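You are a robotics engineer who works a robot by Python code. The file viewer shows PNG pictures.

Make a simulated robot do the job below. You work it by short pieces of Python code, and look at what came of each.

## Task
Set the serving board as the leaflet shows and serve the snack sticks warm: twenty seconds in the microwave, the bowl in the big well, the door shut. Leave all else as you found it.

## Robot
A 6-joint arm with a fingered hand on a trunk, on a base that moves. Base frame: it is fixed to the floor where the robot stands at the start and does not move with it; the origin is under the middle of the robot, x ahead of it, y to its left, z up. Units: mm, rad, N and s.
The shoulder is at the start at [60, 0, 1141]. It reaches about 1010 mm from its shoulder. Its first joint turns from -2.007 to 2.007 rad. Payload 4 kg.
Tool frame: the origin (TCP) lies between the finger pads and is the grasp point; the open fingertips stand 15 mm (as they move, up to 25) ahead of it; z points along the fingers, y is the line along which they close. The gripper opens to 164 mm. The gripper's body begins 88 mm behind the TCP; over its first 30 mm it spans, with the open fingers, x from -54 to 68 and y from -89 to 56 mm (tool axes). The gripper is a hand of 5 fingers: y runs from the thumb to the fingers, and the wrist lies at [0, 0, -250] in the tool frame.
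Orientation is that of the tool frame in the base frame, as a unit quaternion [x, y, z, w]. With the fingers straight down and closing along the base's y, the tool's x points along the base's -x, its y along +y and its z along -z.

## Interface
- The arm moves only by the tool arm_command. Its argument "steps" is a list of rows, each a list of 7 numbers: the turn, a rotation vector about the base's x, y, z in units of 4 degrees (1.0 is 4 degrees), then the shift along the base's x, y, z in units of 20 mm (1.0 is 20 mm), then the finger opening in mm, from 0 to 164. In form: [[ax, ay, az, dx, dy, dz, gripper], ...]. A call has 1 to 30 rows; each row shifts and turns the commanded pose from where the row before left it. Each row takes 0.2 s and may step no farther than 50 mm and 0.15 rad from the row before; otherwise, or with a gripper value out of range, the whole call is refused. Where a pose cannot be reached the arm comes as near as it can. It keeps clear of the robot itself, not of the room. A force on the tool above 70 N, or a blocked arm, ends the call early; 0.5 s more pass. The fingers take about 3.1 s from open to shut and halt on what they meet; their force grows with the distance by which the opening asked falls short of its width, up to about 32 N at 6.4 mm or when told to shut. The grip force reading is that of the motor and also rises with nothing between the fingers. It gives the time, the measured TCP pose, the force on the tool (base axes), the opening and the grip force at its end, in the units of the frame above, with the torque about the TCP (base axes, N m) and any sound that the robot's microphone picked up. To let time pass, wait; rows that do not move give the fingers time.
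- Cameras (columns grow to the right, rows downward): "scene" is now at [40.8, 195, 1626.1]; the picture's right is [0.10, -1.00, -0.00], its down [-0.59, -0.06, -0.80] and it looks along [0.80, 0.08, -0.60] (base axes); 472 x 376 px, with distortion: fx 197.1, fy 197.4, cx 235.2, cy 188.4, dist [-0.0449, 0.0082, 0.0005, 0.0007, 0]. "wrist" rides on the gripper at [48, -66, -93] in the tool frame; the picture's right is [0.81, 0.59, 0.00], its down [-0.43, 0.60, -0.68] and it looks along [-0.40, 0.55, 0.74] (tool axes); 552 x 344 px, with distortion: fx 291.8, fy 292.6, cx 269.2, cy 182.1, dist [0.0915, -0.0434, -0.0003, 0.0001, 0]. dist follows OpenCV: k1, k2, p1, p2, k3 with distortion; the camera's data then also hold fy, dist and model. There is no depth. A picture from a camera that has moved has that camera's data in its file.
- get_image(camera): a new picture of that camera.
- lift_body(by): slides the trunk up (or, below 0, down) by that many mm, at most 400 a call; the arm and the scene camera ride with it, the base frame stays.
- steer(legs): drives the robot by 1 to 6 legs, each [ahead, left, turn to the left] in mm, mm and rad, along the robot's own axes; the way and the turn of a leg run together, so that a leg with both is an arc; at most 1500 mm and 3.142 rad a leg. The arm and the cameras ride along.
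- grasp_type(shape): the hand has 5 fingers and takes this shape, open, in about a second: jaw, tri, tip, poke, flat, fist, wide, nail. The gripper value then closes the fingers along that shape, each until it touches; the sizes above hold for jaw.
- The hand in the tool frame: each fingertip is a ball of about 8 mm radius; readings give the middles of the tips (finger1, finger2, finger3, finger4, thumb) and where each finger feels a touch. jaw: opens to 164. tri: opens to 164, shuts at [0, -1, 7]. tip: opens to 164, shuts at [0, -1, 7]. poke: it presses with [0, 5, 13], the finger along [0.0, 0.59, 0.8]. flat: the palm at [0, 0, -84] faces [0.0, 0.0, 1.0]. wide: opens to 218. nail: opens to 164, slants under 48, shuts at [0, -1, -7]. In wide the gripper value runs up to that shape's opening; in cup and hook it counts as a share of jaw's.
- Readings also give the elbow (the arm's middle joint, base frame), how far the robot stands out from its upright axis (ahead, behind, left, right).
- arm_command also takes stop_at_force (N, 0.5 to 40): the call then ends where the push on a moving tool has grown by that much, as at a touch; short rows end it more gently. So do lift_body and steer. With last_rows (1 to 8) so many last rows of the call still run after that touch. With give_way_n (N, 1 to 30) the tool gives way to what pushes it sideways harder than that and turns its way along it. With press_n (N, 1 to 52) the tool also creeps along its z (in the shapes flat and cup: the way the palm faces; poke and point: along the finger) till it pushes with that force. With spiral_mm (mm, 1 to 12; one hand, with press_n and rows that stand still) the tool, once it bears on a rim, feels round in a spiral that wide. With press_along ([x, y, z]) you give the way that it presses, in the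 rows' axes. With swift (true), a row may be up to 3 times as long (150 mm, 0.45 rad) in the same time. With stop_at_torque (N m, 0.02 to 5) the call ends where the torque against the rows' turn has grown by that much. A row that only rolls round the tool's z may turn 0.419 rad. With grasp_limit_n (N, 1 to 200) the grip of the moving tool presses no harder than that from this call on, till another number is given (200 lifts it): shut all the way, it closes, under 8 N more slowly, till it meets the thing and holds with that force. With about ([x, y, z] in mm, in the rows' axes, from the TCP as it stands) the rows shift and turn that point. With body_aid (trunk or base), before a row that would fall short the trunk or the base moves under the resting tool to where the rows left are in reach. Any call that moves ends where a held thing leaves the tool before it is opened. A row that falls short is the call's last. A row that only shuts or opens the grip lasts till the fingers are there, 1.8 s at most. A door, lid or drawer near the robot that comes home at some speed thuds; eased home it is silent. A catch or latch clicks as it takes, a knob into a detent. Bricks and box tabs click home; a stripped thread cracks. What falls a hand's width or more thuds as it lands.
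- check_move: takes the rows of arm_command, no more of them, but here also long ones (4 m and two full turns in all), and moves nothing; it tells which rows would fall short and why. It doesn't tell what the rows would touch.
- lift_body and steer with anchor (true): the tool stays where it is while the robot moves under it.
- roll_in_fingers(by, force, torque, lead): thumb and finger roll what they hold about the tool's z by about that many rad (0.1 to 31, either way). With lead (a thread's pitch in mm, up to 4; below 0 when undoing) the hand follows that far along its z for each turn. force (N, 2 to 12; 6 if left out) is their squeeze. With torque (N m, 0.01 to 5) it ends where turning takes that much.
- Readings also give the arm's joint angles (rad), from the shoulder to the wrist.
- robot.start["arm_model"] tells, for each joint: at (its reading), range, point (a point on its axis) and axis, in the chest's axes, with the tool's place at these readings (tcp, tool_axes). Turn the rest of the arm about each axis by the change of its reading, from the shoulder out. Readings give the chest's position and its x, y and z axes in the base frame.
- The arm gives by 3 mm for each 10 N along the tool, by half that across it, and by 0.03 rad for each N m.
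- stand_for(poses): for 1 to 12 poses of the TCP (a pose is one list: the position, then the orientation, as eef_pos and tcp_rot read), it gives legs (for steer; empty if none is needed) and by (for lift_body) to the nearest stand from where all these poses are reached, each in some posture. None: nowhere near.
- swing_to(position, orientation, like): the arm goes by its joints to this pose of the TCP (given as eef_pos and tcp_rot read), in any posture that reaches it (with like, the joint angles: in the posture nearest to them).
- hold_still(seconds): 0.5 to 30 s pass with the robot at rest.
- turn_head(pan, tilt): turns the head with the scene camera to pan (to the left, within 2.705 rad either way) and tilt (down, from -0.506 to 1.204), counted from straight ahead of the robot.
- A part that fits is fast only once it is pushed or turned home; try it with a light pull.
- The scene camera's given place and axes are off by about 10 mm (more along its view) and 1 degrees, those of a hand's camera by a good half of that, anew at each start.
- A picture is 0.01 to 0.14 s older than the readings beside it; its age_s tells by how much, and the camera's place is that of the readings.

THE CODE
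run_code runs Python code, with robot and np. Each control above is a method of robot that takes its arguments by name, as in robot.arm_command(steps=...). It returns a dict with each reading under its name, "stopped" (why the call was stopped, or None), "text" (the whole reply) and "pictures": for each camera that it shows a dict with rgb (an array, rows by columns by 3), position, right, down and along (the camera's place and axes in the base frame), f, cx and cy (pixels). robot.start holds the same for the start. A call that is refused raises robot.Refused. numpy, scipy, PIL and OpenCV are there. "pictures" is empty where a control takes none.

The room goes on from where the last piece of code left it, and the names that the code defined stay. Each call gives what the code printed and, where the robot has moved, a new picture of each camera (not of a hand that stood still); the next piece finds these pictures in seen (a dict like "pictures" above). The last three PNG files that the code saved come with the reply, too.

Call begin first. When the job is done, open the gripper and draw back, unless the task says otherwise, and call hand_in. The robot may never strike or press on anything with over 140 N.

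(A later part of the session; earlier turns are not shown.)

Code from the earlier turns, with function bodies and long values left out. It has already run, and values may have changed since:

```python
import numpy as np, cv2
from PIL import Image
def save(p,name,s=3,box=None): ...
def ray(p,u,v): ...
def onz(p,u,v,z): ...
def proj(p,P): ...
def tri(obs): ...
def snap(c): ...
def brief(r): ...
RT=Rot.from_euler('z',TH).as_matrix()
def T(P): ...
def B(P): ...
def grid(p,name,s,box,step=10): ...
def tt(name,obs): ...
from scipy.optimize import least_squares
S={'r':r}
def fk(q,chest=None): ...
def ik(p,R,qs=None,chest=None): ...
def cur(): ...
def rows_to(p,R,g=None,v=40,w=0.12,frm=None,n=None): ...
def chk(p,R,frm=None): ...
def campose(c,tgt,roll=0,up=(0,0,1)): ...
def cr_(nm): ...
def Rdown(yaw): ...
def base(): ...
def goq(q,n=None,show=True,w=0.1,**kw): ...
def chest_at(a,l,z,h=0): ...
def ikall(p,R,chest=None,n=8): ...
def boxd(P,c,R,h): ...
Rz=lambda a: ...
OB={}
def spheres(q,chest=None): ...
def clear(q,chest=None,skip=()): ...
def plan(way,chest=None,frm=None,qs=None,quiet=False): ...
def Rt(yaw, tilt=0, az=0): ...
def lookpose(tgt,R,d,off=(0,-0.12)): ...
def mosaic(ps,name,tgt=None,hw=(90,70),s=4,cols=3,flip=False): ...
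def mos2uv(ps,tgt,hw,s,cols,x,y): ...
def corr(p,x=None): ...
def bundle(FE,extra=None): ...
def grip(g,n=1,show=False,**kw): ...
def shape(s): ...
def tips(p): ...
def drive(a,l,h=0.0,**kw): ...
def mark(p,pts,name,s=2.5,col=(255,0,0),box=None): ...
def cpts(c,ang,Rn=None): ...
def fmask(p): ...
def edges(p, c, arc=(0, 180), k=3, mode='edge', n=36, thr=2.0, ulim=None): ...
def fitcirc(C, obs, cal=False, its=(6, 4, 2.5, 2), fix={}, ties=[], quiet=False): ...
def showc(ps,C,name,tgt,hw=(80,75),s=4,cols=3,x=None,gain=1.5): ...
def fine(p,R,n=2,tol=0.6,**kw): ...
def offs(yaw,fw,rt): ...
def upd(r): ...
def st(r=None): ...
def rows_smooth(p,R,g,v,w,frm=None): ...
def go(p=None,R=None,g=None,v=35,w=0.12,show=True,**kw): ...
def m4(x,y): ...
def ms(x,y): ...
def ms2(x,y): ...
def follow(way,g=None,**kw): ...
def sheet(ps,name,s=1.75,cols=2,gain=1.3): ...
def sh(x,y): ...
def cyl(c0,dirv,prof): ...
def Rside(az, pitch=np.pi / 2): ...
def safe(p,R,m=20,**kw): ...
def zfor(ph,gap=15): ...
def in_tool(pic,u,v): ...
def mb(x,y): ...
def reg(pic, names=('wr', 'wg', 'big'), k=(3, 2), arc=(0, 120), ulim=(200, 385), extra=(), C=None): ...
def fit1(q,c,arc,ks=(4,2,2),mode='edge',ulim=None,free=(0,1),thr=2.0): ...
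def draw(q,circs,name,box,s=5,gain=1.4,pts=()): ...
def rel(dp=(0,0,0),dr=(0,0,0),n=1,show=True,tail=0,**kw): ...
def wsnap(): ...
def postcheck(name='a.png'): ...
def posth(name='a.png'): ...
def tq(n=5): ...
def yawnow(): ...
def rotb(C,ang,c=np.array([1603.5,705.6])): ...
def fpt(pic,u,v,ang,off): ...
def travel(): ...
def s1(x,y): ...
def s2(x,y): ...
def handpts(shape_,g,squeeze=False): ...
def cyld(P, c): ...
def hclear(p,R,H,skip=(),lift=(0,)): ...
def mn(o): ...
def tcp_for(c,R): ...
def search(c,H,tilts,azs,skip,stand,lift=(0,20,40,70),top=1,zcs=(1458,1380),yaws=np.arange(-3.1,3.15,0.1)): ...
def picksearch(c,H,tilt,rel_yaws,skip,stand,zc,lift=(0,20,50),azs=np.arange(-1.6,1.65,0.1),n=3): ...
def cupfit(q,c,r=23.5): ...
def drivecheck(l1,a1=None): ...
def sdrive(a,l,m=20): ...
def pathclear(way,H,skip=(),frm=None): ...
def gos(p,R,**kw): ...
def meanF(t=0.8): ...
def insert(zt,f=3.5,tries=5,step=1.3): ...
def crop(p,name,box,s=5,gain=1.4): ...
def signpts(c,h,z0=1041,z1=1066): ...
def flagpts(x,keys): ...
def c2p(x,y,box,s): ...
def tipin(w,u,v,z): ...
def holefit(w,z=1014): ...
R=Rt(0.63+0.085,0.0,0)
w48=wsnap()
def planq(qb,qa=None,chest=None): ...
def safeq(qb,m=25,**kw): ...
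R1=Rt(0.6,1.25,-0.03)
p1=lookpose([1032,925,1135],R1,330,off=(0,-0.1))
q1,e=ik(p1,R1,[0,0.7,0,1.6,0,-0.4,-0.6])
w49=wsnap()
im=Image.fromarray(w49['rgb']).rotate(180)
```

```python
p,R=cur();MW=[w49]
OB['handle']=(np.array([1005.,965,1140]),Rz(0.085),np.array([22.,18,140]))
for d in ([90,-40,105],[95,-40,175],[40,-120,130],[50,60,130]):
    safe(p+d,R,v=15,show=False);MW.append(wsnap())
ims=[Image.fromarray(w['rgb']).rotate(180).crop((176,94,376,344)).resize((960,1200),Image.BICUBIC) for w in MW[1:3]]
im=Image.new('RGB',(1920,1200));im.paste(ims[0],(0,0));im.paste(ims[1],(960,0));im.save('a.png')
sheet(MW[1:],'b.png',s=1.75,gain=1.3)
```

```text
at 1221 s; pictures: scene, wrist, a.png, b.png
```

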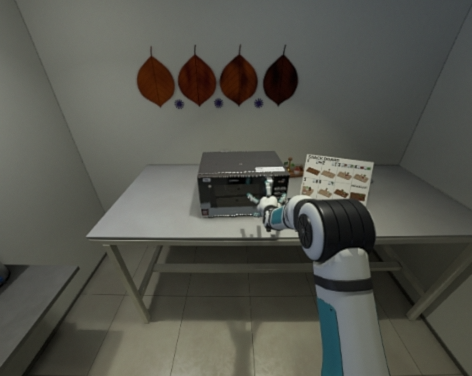

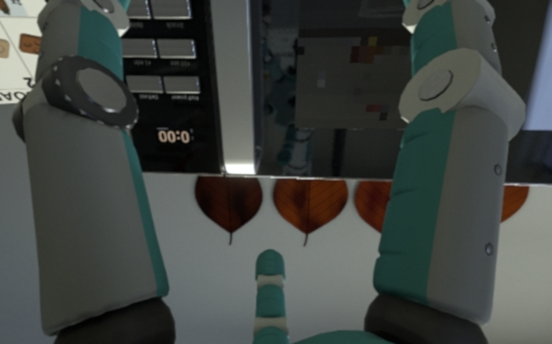

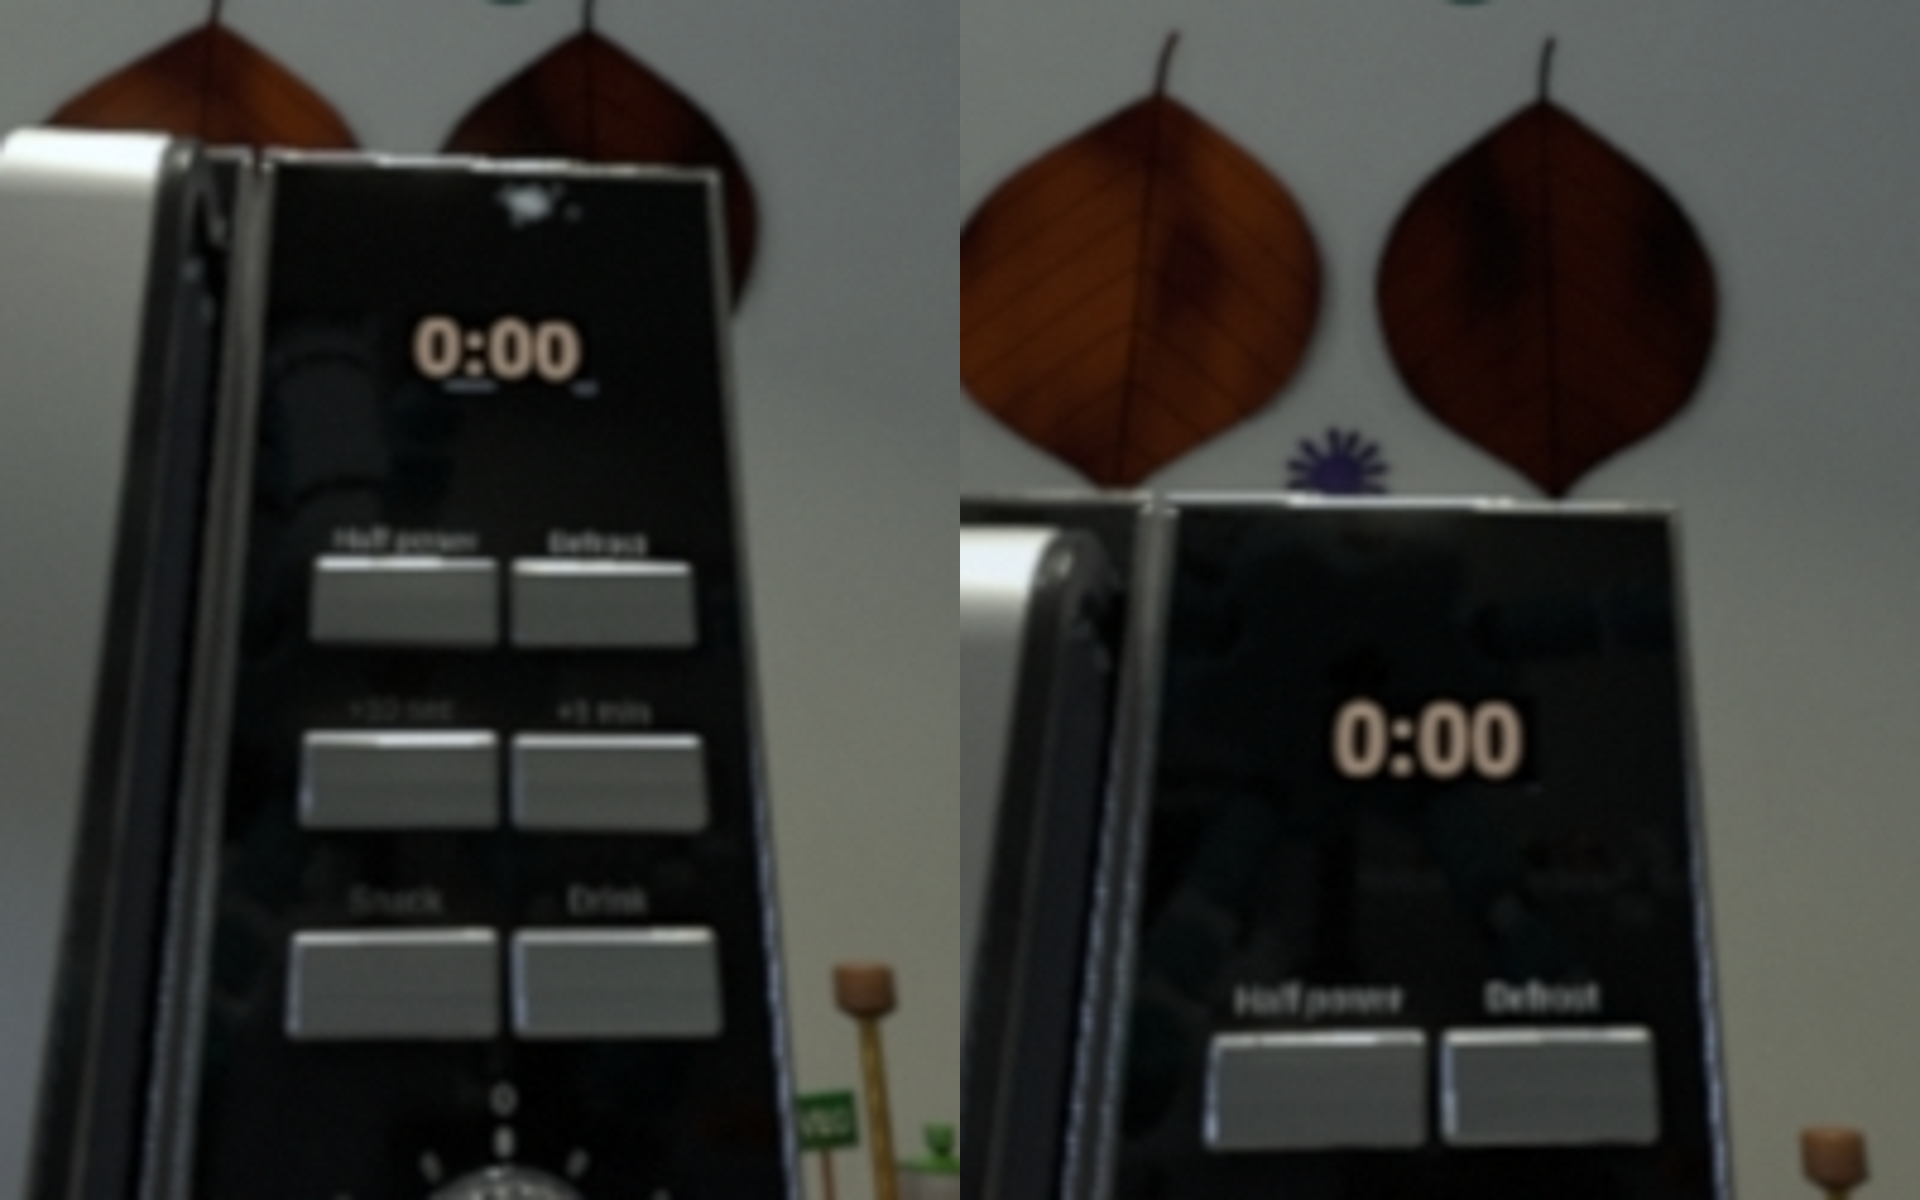

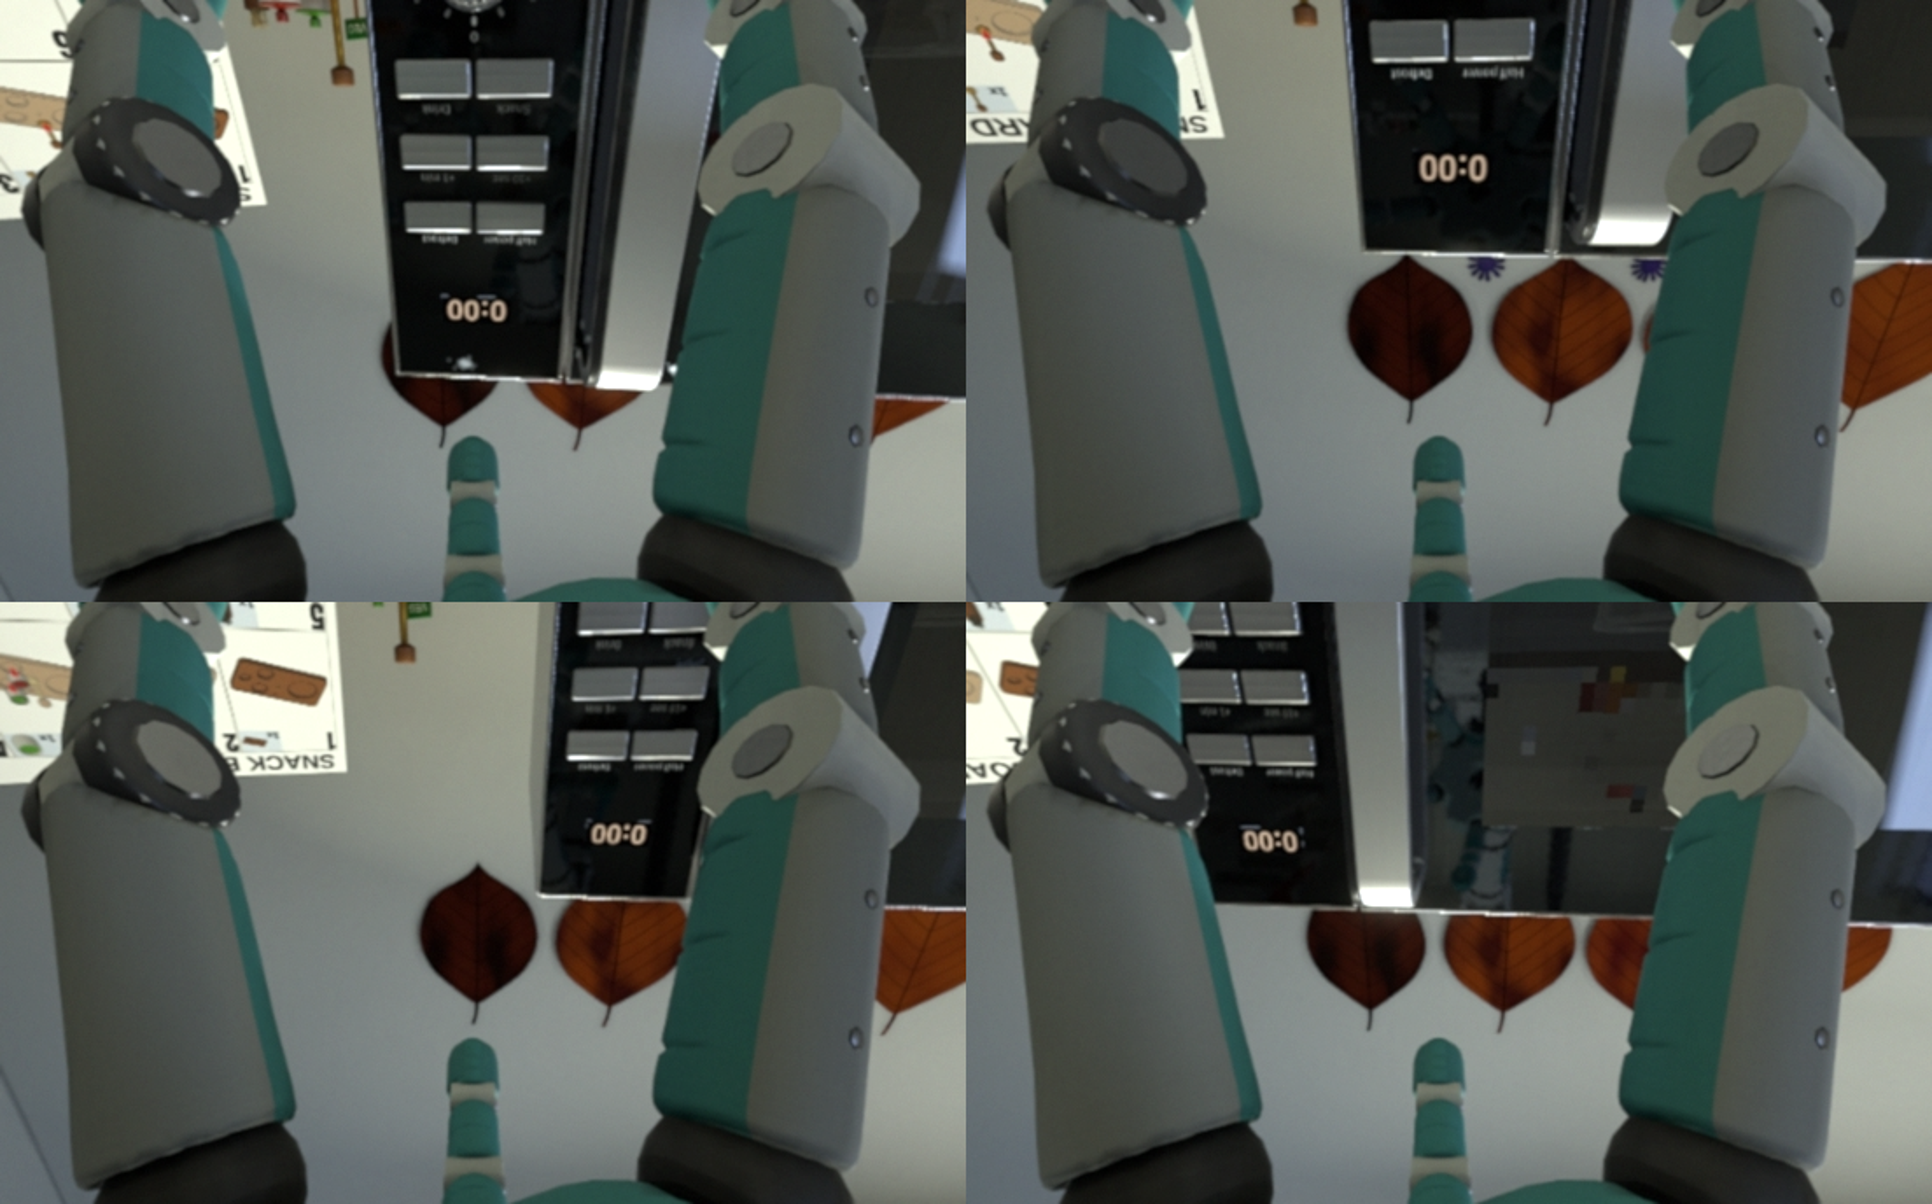

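```python
def r49(x,y): return (corr(w49),551-((x+.5)/3.5-.5),343-((y+.5)/3.5-.5))
disp=tt('disp',[sh(476,310),sh(1453,168),sh(618,833),sh(1270,840),r49(1074,432)])
b10=tt('b10',[sh(513,154),sh(673,684),sh(1274,687),r49(1038,617)])
bdef=tt('bdef',[sh(438,217),sh(1409,41),sh(597,745),sh(1220,749),r49(1131,545)])
tr=tt('tr',[sh(397,374),sh(1364,249),sh(540,893),r49(1179,352)])
gp=tt('gap',[sh(567,381),sh(1553,254),r49(950,341)])
ht=tt('handle top',[sh(625,380),sh(1627,232),sh(1387,897),r49(886,329)])
p,R=cur()
for d in ([30,150,-20],[30,230,-60]):
    safe(p+d,R,v=15,show=False);MW.append(wsnap())
ims=[Image.fromarray(np.clip(w['rgb']*3.0,0,255).astype(np.uint8)).rotate(180).crop((146,94,406,344)).resize((960,923),Image.BICUBIC) for w in MW[-2:]]
im=Image.new('RGB',(1920,923));im.paste(ims[0],(0,0));im.paste(ims[1],(960,0));im.save('a.png')
```

```text
disp [1038.2  896.6 1232.4] [0.5, 1.2, 1.1, 0.2, 2.4]
b10 [1035.1  911.9 1155.2] [0.2, 1.2, 0.8, 2.0]
bdef [1037.   878.  1183.9] [0.4, 1.5, 0.9, 0.7, 1.9]
tr [1037.1  854.  1270. ] [1.1, 1.0, 1.0, 2.2]
gap [1032.4  945.3 1270.9] [0.6, 1.9, 1.6]
handle top [1001.6  966.2 1251.4] [0.6, 1.4, 0.5, 2.4]
at 1227 s; pictures: scene, wrist, a.png
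```

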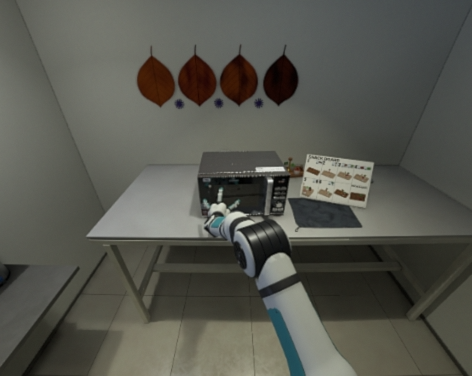

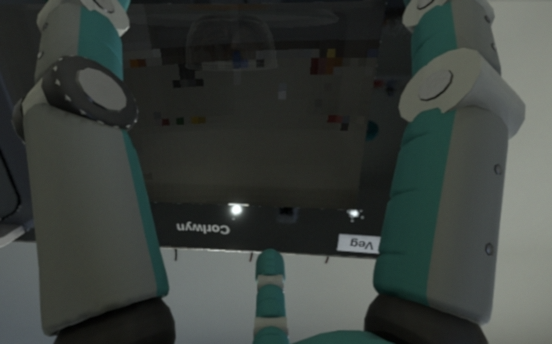

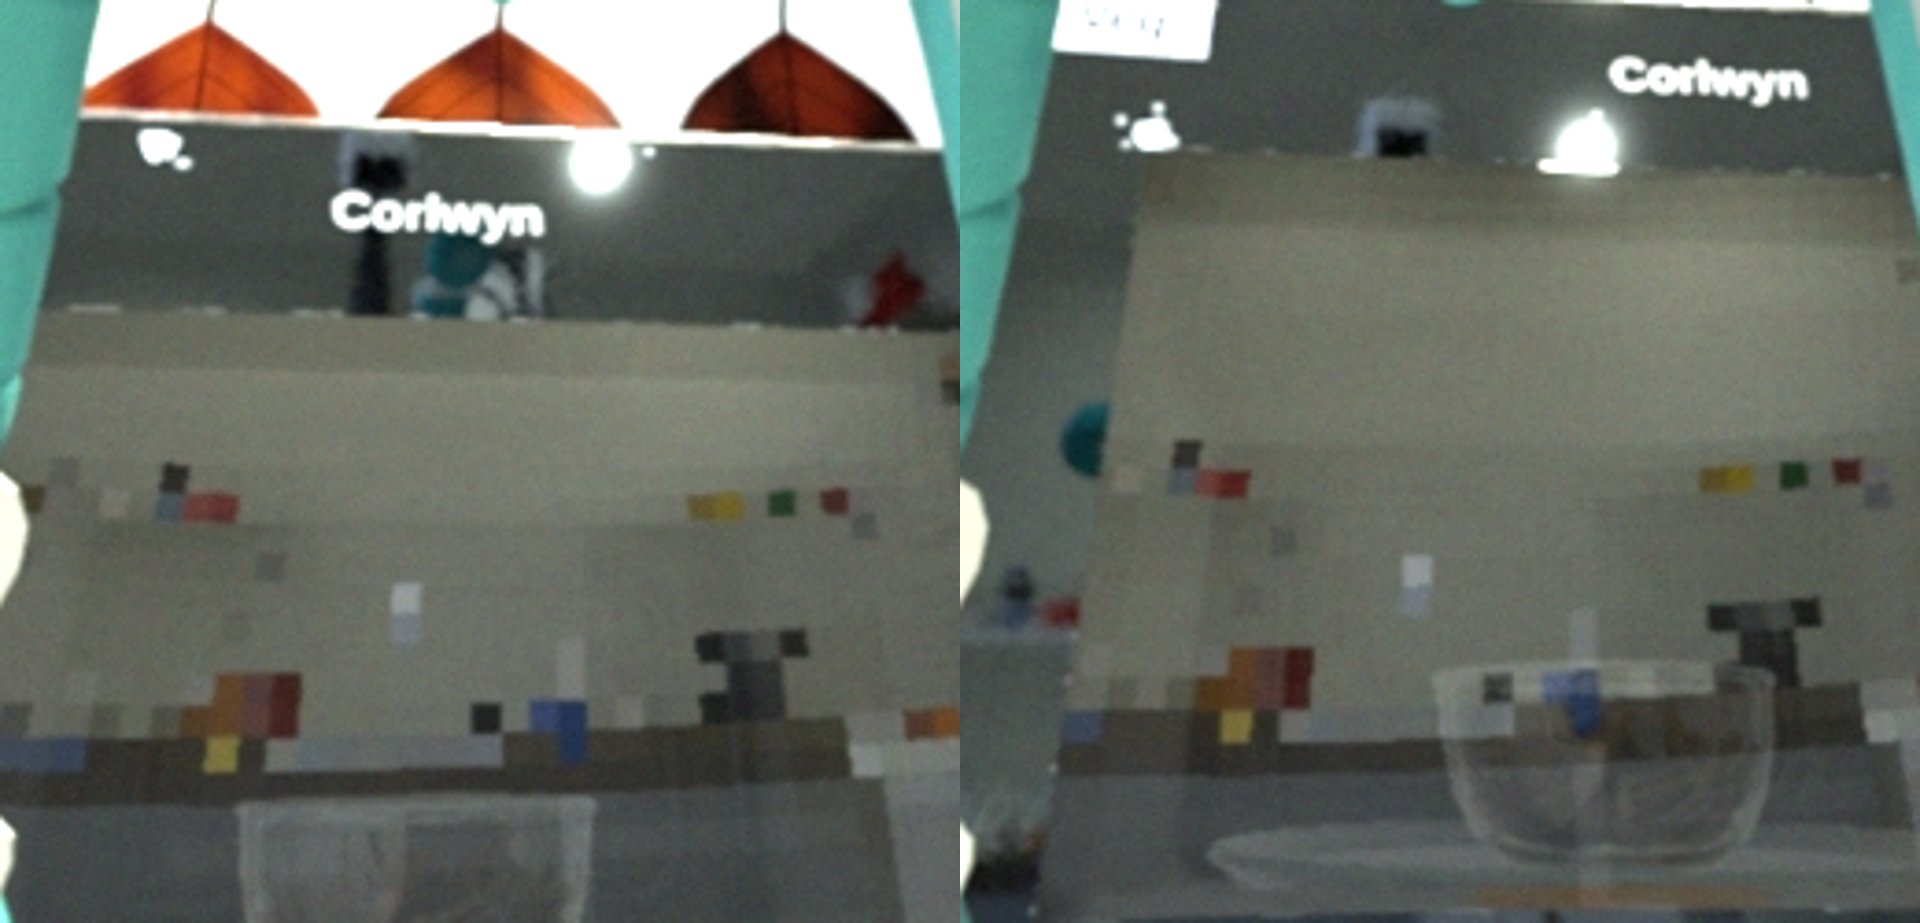

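```python
p,R=cur();print(p)
sdrive(30,1150);p,R=cur()
safe([890,1290,1215],R,v=15,show=False);MW.append(wsnap())
safe([850,1400,1180],R,v=15,show=False);MW.append(wsnap())
safe([860,1140,1230],Rt(0.6,0.95,0.0),v=15,show=False);MW.append(wsnap())
sheet(MW[-4:],'b.png',s=1.75,gain=1.6)
```

```text
[ 914.9 1221.6 1146.5]
base (array([  34.5, 1150.9]), -0.001) None 2.1
at 1239 s; pictures: scene, wrist, b.png
```

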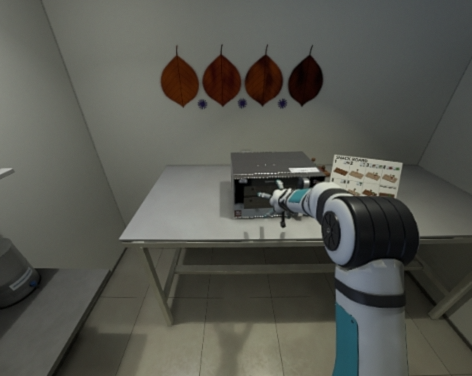

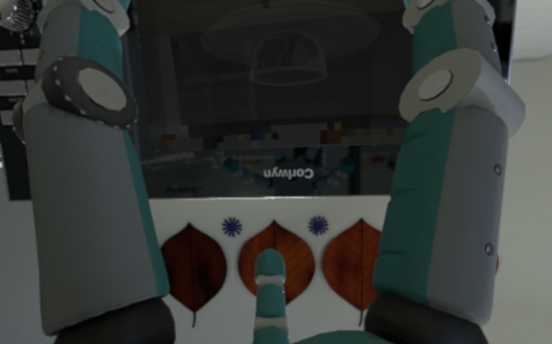

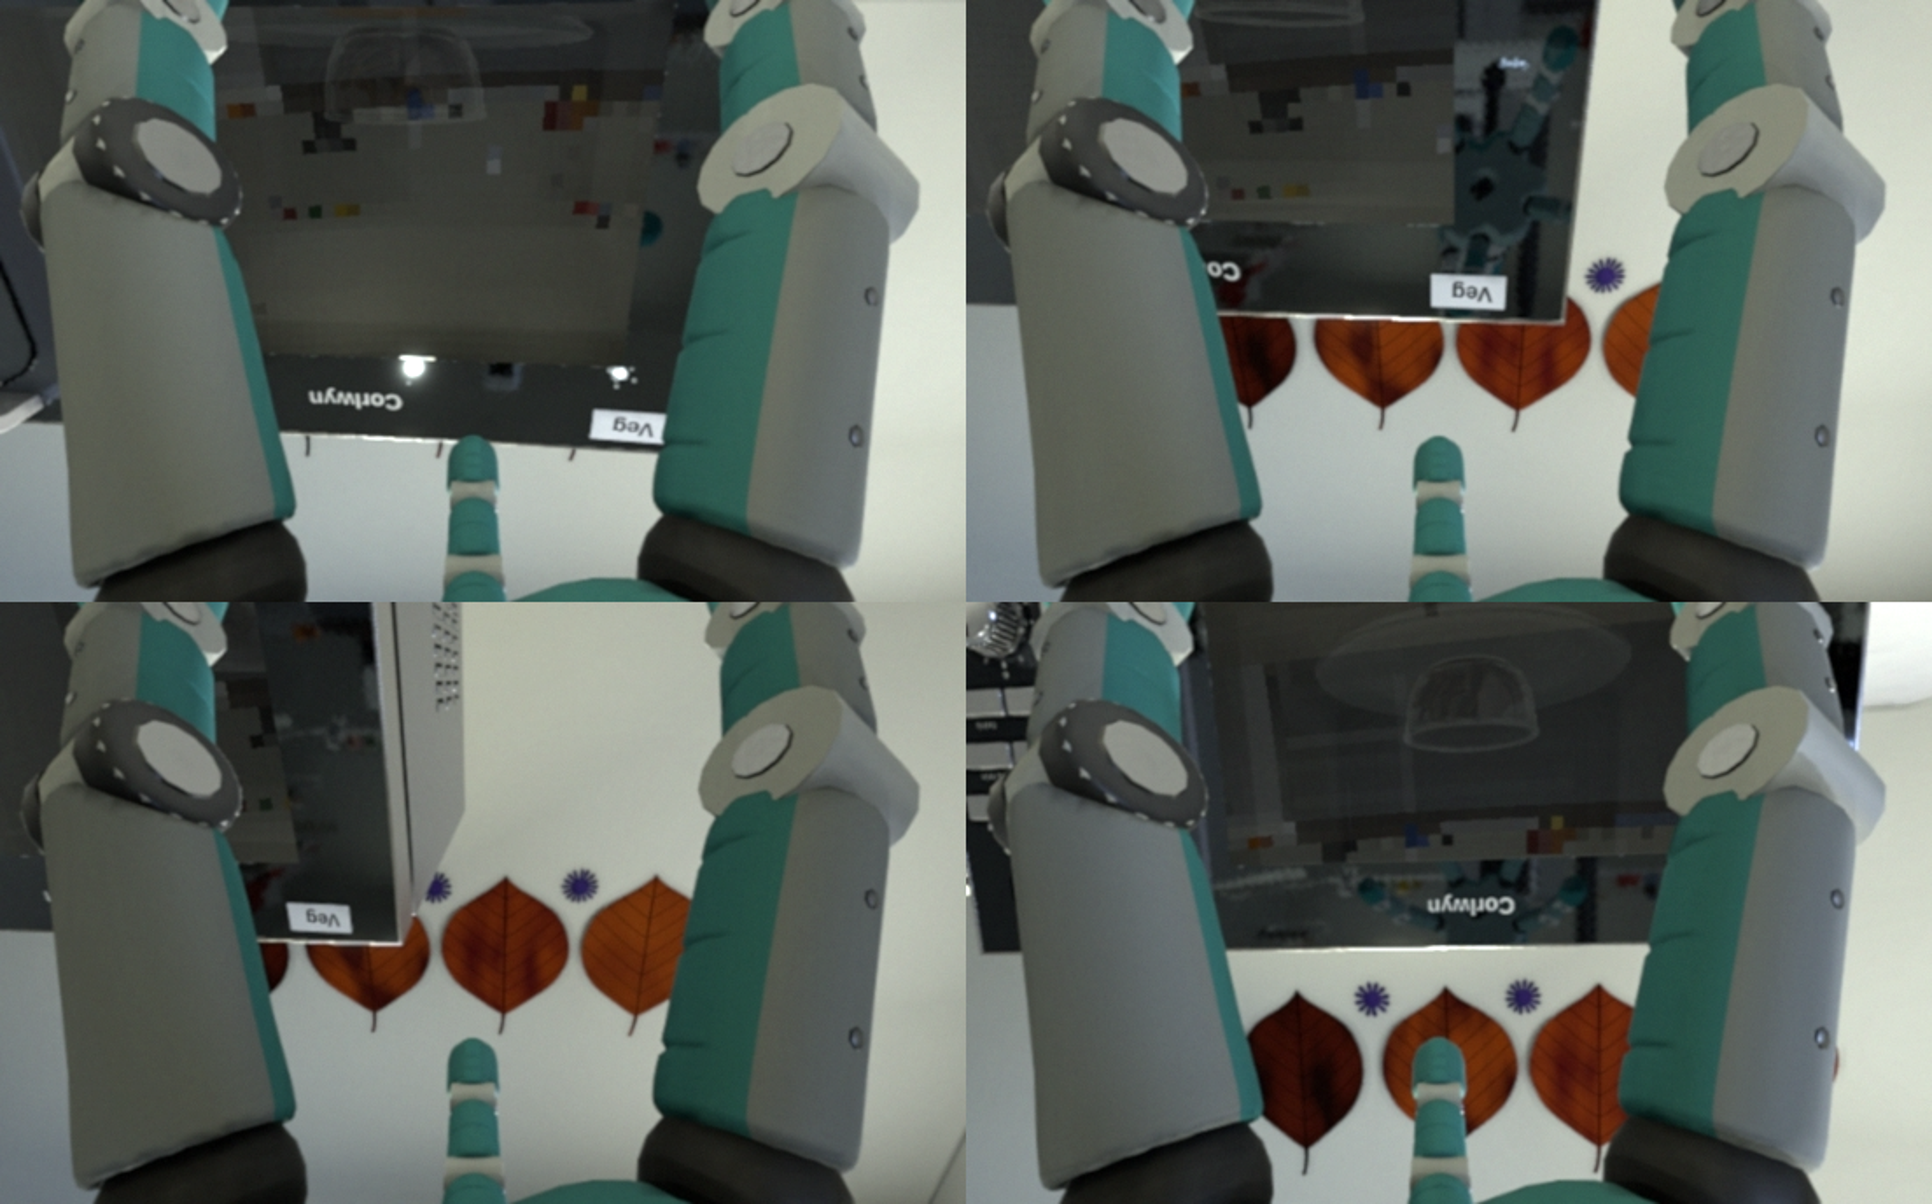

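```python
tl=tt('door TL',[sh(1565,322),sh(402,944)])
veg=tt('veg',[sh(632,427),sh(1470,293),sh(321,918)])
cw=tt('corl',[sh(355,399),sh(1471,905)])
# bowl rim: left and right tangent points
def tang(obs):
    # obs: (pic,u,v) on the rim's left/right extremes; fit circle centre, z, r
    def f(x):
        o=[]
        for p,u,v in obs:
            uv=proj(p,cpts(x,np.linspace(0,6.283,180)));i=uv[:,0].argmin() if u<uv[:,0].mean() else uv[:,0].argmax()
            o+=[uv[i,0]-u,(uv[i,1]-v)*0.4]
        return o
    s=least_squares(f,[1200,1150,1100,50],diff_step=1e-3);print(np.round(s.x,1),np.round(s.fun,1));return s.x
a1=lambda x,y:(corr(MW[5]),551-(146+(x+.5)/3.692-.5),343-(94+(y+.5)/3.692-.5))
rim=tang([sh(326,108),sh(486,115),sh(1404,735),sh(1538,731),sh(1364,17),a1(240,810),a1(596,803)])
tn=tang([sh(593,30),sh(1316,668),sh(1631,656)])
w=MW[-1];crop(w,'a.png',(180,0,400,110),8,3.5)
```

```text
door TL [1004.  1355.5 1273. ] [0.8, 0.8]
veg [1007.6 1306.3 1257. ] [1.6, 0.9, 0.9]
corl [1018.  1159.6 1246.8] [0.4, 0.4]
[1214.2 1170.1 1116.3   60.5] [-0.8  1.  -0.7 -0.4 -0.5  0.8 -0.8  0.5  0.8 -0.7  0.6 -0.   1.3 -0.7]
[1217.7 1171.1 1065.1  134.7] [ 0.4  0.5  0.   0.2 -0.4 -0.8]
at 1239 s; pictures: a.png
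```

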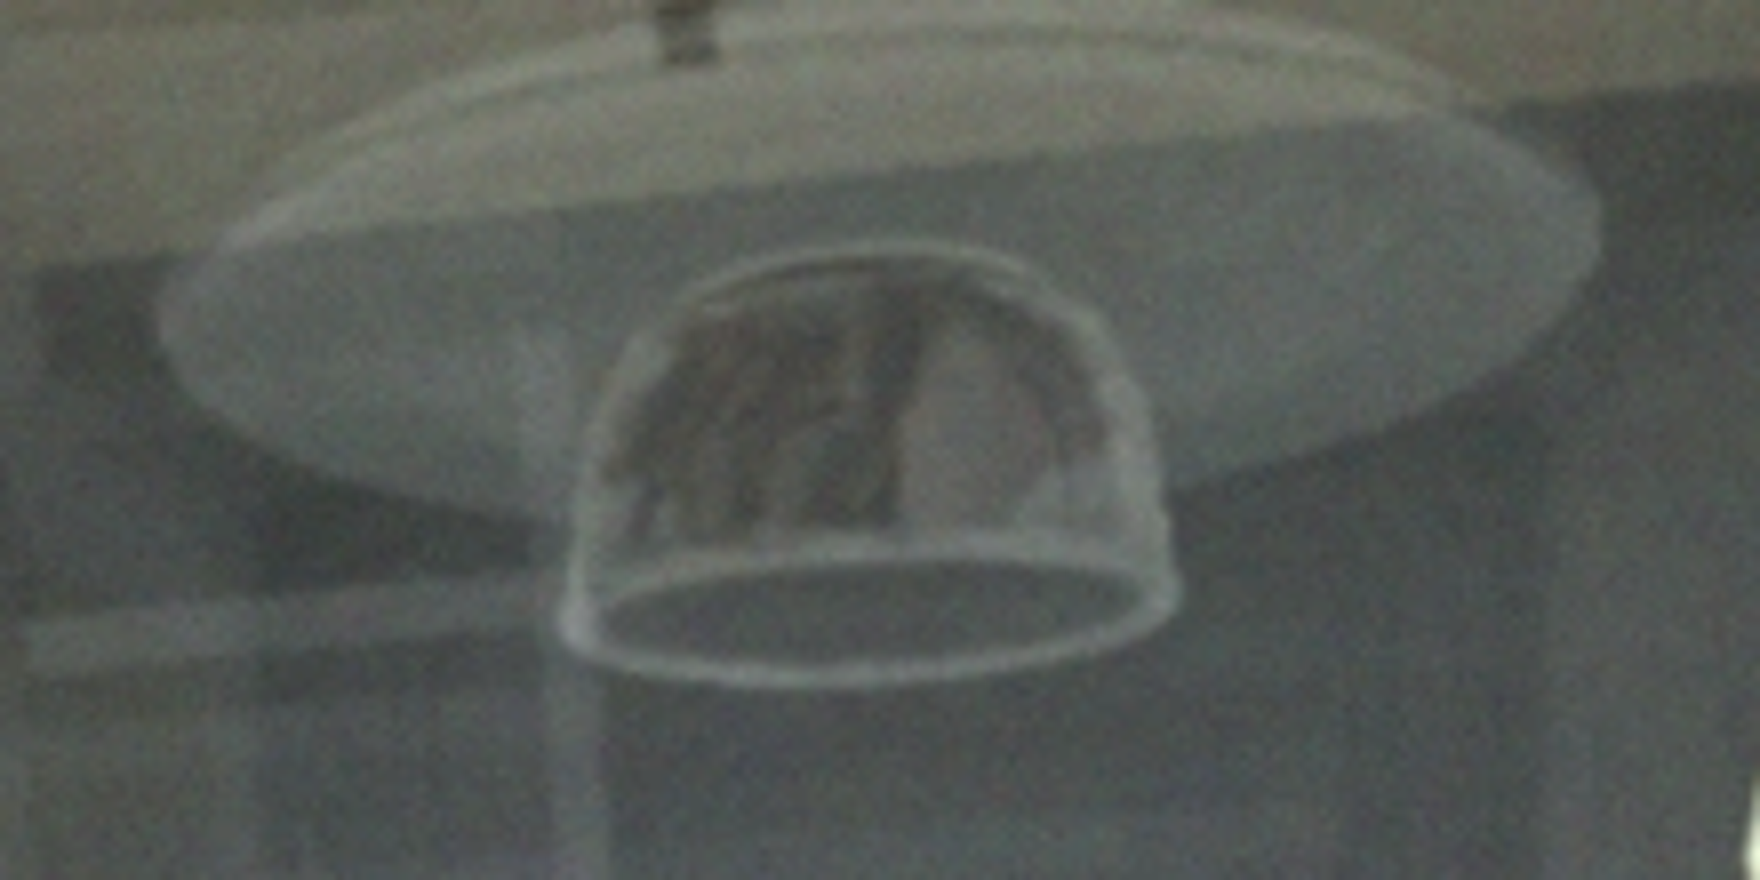

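```python
MH=0.066;MO=np.array([1037.1,854.,0]);MR=Rz(MH)
def M(p): return (np.array(p,float)-MO)@MR
def Mi(m): return MO+np.array(m,float)@MR.T
def Rh(head,pitch=0,roll=0): return Rt(head+roll,np.pi/2-pitch,head)
OB['mw']=(Mi([188,251,1133]),MR,np.array([190.,255,143]))
OB['handle']=(Mi([-20,114,1135]),MR,np.array([22.,16,125]))
print(M(rim[:3]),M(ht),M(b10),M(disp),M(gp),M(tl))
def toq(p,R,seed=None,m=25,**kw):
    q,e=ik(np.array(p,float),R,seed)
    if e>1: raise RuntimeError('ik %s %s'%(e,np.round(q,2)))
    safeq(q,m=m,**kw)
grip(100,1)
toq([900,1075,1170],Rh(-0.12,0.1,-0.94),[0.1,0.8,0,1.6,0,-0.8,0.9])
HP=[wsnap()]
toq([935,1040,1215],Rh(-0.12,0.1,-0.94))
HP.append(wsnap())
toq([935,1040,1090],Rh(-0.12,0.1,-0.94),m=15)
HP.append(wsnap())
toq([870,1000,1150],Rh(-0.1,0.1,0.63))
sdrive(40,1000)
toq([925,870,1150],Rh(-0.1,0.1,2.2))
HP.append(wsnap())
sheet(HP,'b.png',s=1.75,gain=1.6)
```

```text
[ 197.6  303.7 1116.3] [ -28.   114.3 1251.4] [   1.8   57.9 1155.2] [   3.9   42.4 1232.4] [   1.3   91.4 1270.9] [   0.   502.6 1273. ]
t=1244.4 p=[ 901.7 1076.5 1169.2] z=[0.989, -0.111, -0.097] y=[-0.033, -0.811, 0.584] F=[-0.7  1.   0. ] M=[-0.01, -0.02, -0.01] gap=100.0 gf=0.1 q=[0.082, 0.827, 0.0, 1.665, 0.04, -0.826, 0.918]
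t=1245.3 p=[ 932.3 1040.9 1212.6] z=[0.988, -0.117, -0.1] y=[-0.036, -0.808, 0.588] F=[-0.8  0.1 -0.3] M=[0.02, -0.01, -0.01] gap=100.0 gf=0.1 q=[0.133, 0.815, 0.0, 1.543, -0.021, -0.688, 0.955]
t=1247.1 p=[ 934.9 1042.6 1093.3] z=[0.988, -0.117, -0.099] y=[-0.038, -0.811, 0.584] F=[ 0.2 -0.1  0.2] M=[-0.03, 0.03, 0.04] gap=100.0 gf=0.1 q=[0.129, 1.065, 0.0, 1.44, -0.012, -0.836, 0.948]
t=1250.2 p=[ 873.5  999.6 1148.1] z=[0.99, -0.096, -0.102] y=[0.139, 0.581, 0.802] F=[-0.2  0.4 -0.2] M=[-0.0, -0.03, 0.02] gap=100.0 gf=0.1 q=[0.232, 0.841, 0.0, 1.709, -0.171, -0.885, -0.538]
base (array([ 39.6, 994.5]), -0.003) None 1.8
t=1255.6 p=[ 926.9  872.1 1149.5] z=[0.99, -0.096, -0.102] y=[0.018, 0.812, -0.584] F=[-0.1  0.7 -0.8] M=[0.01, -0.01, 0.01] gap=100.0 gf=0.0 q=[0.169, 0.918, 0.0, 1.545, -0.098, -0.796, -2.136]
at 1256 s; pictures: scene, wrist, b.png
```

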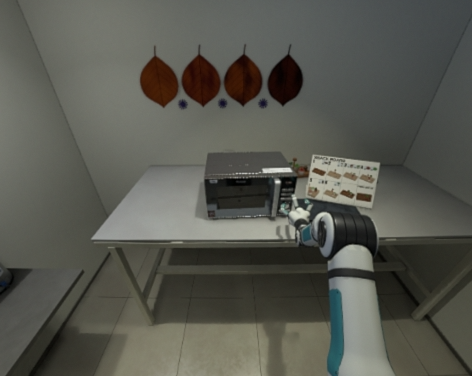

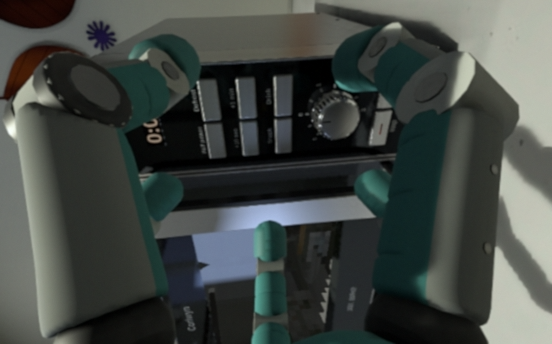

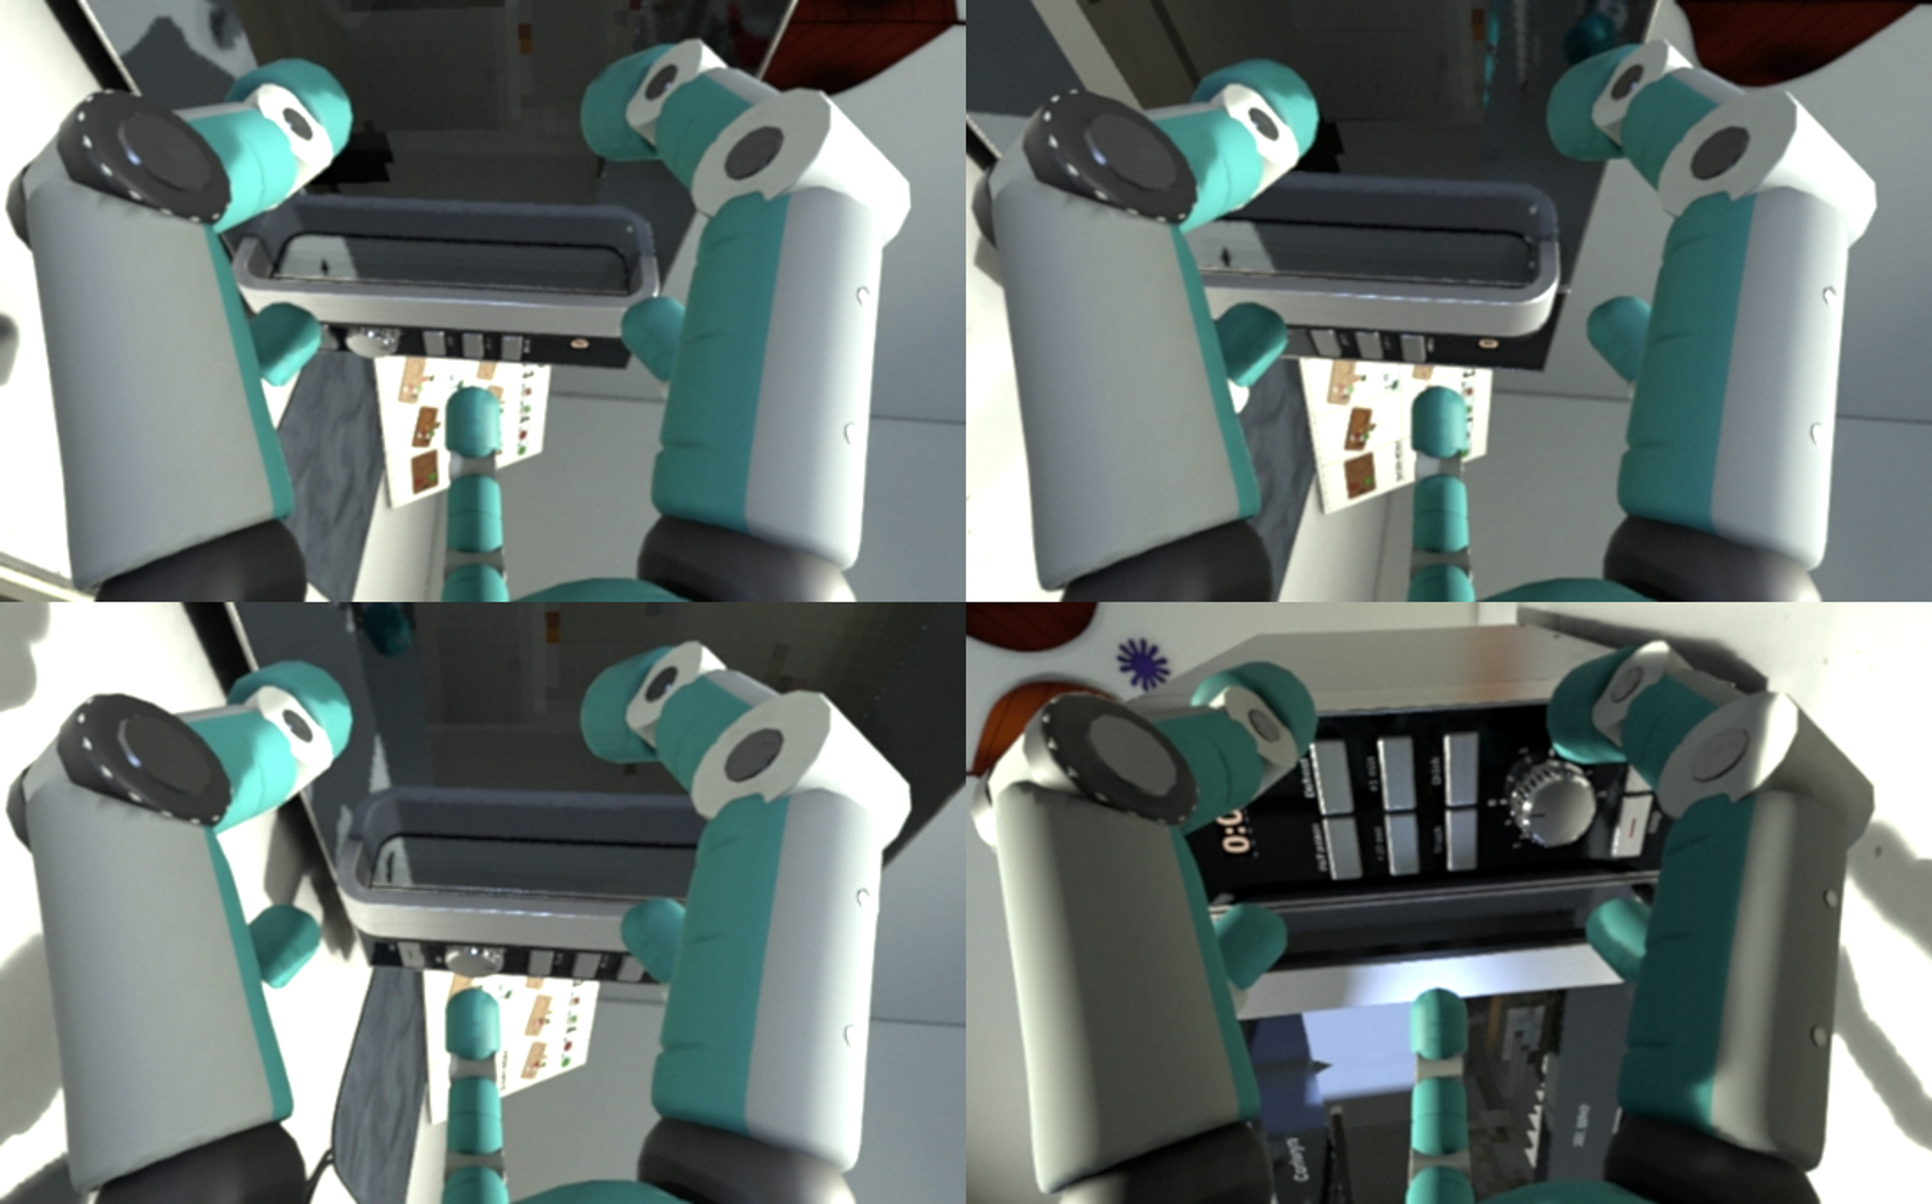

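```python
def vline(name,obs):
    A=np.zeros((2,2));b=np.zeros(2)
    for p,u,v in obs:
        o,d=ray(p,u,v);o=M(T(o))[:2];d=(MR.T@RT.T@d)[:2];d/=np.linalg.norm(d);N=np.eye(2)-np.outer(d,d);A+=N;b+=N@o
    x=np.linalg.solve(A,b);print(name,x);return x
def onM(obs,ax,val):
    p,u,v=obs;o,d=ray(p,u,v);o=M(T(o));d=MR.T@RT.T@d;return o+d*(val-o[ax])/d[ax]
fl=vline('front-left',[sh(1400,298),sh(1400,1006),sh(450,902),r49(824,700)])
fr=vline('front-right',[sh(1400,334),sh(1400,962),r49(916,700)])
print('inner edge',onM(sh(1400,286),1,fl[1]),'refl',onM(sh(1400,229),1,fl[1]),onM(sh(1400,180),1,fl[1]))
print('ends',onM(sh(1557,240),1,fl[1]),onM(sh(1538,245),1,fl[1]),onM(sh(340,860),1,fl[1]),onM(sh(358,860),1,fl[1]))
k10=M(tt('b10',[sh(1401,844),(corr(MW[1]),513.5/1.75-.5,154.5/1.75-.5),(corr(MW[4]),(1274.5-966)/1.75-.5,(687.5-602)/1.75-.5)]))
kst=M(tt('stop',[sh(1632,828),r49(1049,975)]));kd=M(tt('dial',[sh(1563,808),r49(1107,818)]))
print(k10,kst,kd,onM(r49(1164,976),0,kst[0]),onM(r49(1049,975),0,kst[0]),onM(r49(1038,617),0,k10[0]))
im=Image.fromarray(np.clip(HP[3]['rgb']*3.,0,255).astype(np.uint8)).crop((190,70,310,170)).rotate(-90,expand=True);im.resize((1000,1200),Image.BICUBIC).save('a.png')
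```

```text
front-left [-36.6 128.1]
front-right [-38.3 100.1]
inner edge [ -31.7  128.1 1189.9] refl [   4.   128.1 1185.1] [  39.9  128.1 1180.3]
ends [   2.3  128.1 1261.3] [  -1.6  128.1 1252.2] [ -13.4  128.1 1023.5] [ -12.7  128.1 1032. ]
b10 [1033.9  911.6 1155.1] [0.1, 0.2, 0.2]
stop [1033.6  912.  1040.9] [0.9, 0.9]
dial [1021.6  893.3 1083. ] [2.0, 2.0]
[   0.6   57.7 1155.1] [   0.4   58.1 1040.9] [ -12.8   40.2 1083. ] [   0.4   24.3 1041.8] [   0.4   58.7 1041.5] [   0.6   60.  1155.3]
at 1256 s; pictures: a.png
```

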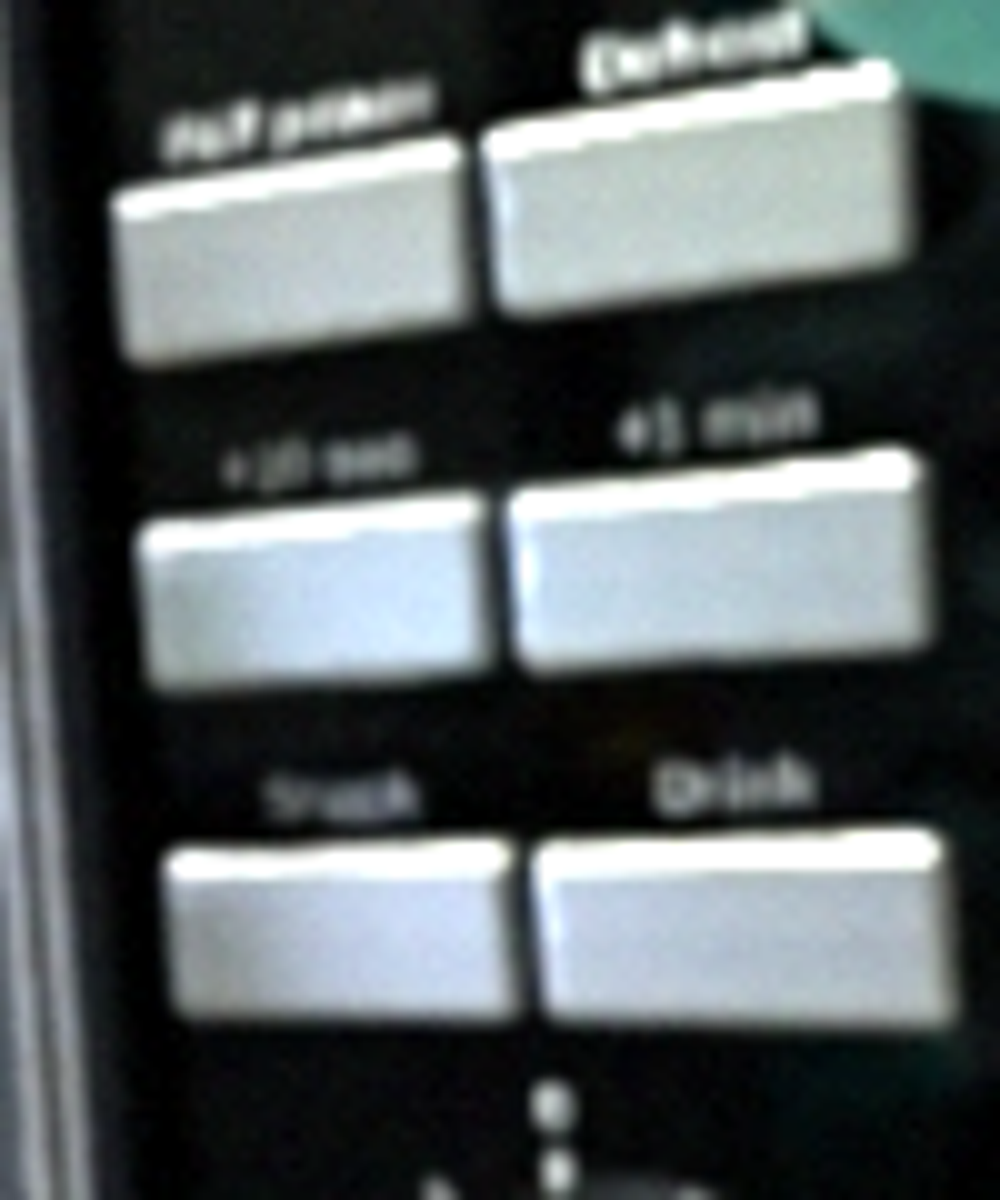

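```python
HG=np.array([18.,495.])   # hinge guess in M
def doorT(phi,m,hg=None):
    hg=HG if hg is None else hg;m=np.array(m,float);o=np.r_[hg,0]
    return Mi(o+Rz(-phi)@(m-o))
def setdoor(phi):
    OB['door']=(doorT(phi,[18,297,1140]),Rz(MH-phi),np.array([18.,206,135]))
    OB['handle']=(doorT(phi,[-19,114,1142]),Rz(MH-phi),np.array([20.,15,120]))
HM=np.array([-22.,115,1165])
def hpose(phi,back=0,lag=0): 
    R=Rh(MH-phi+lag,0,-np.pi/2);return doorT(phi,HM)-R[:,2]*back,R
for b in ((60,1200),(80,1280),(120,1350)):
    ch=chest_at(b[0]+4,b[1],1285);q=[0.3,0.8,0,1.6,0,-0.8,1.5];o=[]
    for ph,bk in ((0,80),(0,0),(.3,0),(.6,0),(.9,0),(1.05,0),(1.2,0),(1.2,60)):
        q,e=ik(*hpose(ph,bk),q,ch);o.append((ph,round(e),np.round(q[[0,1,3,4,5,6]],1).tolist()))
    print(b);[print('  ',x) for x in o]
```

```text
(60, 1200)
   (0, 0, [0.4, 1.0, 1.4, -0.6, -1.0, 2.0])
   (0, 0, [0.4, 1.2, 1.1, -0.7, -0.8, 2.1])
   (0.3, 0, [0.3, 0.9, 1.7, -0.1, -1.0, 1.6])
   (0.6, 0, [0.1, 0.7, 2.0, 0.5, -1.2, 1.4])
   (0.9, 0, [-0.3, 0.7, 2.1, 1.1, -1.4, 1.2])
   (1.05, 23, [-0.4, 0.7, 2.0, 1.4, -1.4, 1.1])
   (1.2, 57, [-0.5, 0.7, 2.0, 1.6, -1.4, 1.1])
   (1.2, 74, [-0.6, 0.6, 2.0, 1.7, -1.4, 1.1])
(80, 1280)
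   (0, 0, [0.6, 1.0, 1.3, -0.8, -1.0, 2.1])
   (0, 0, [0.5, 1.2, 1.0, -0.8, -0.8, 2.2])
   (0.3, 0, [0.4, 0.9, 1.6, -0.2, -1.0, 1.7])
   (0.6, 0, [0.2, 0.7, 2.0, 0.3, -1.2, 1.5])
   (0.9, 0, [-0.1, 0.7, 2.2, 0.9, -1.4, 1.3])
   (1.05, 13, [-0.2, 0.6, 2.2, 1.2, -1.4, 1.2])
   (1.2, 40, [-0.4, 0.6, 2.1, 1.5, -1.4, 1.2])
   (1.2, 55, [-0.5, 0.6, 2.1, 1.6, -1.4, 1.2])
(120, 1350)
   (0, 0, [0.7, 1.1, 1.3, -0.9, -1.0, 2.2])
   (0, 0, [0.6, 1.2, 0.9, -0.9, -0.9, 2.3])
   (0.3, 0, [0.6, 0.9, 1.7, -0.4, -1.0, 1.8])
   (0.6, 0, [0.4, 0.7, 2.1, 0.1, -1.2, 1.5])
   (0.9, 0, [0.1, 0.6, 2.3, 0.7, -1.4, 1.4])
   (1.05, 11, [-0.1, 0.6, 2.3, 1.1, -1.4, 1.3])
   (1.2, 30, [-0.2, 0.6, 2.3, 1.4, -1.4, 1.3])
   (1.2, 44, [-0.4, 0.5, 2.3, 1.5, -1.4, 1.3])
at 1256 s; pictures: none, as the robot has not moved
```

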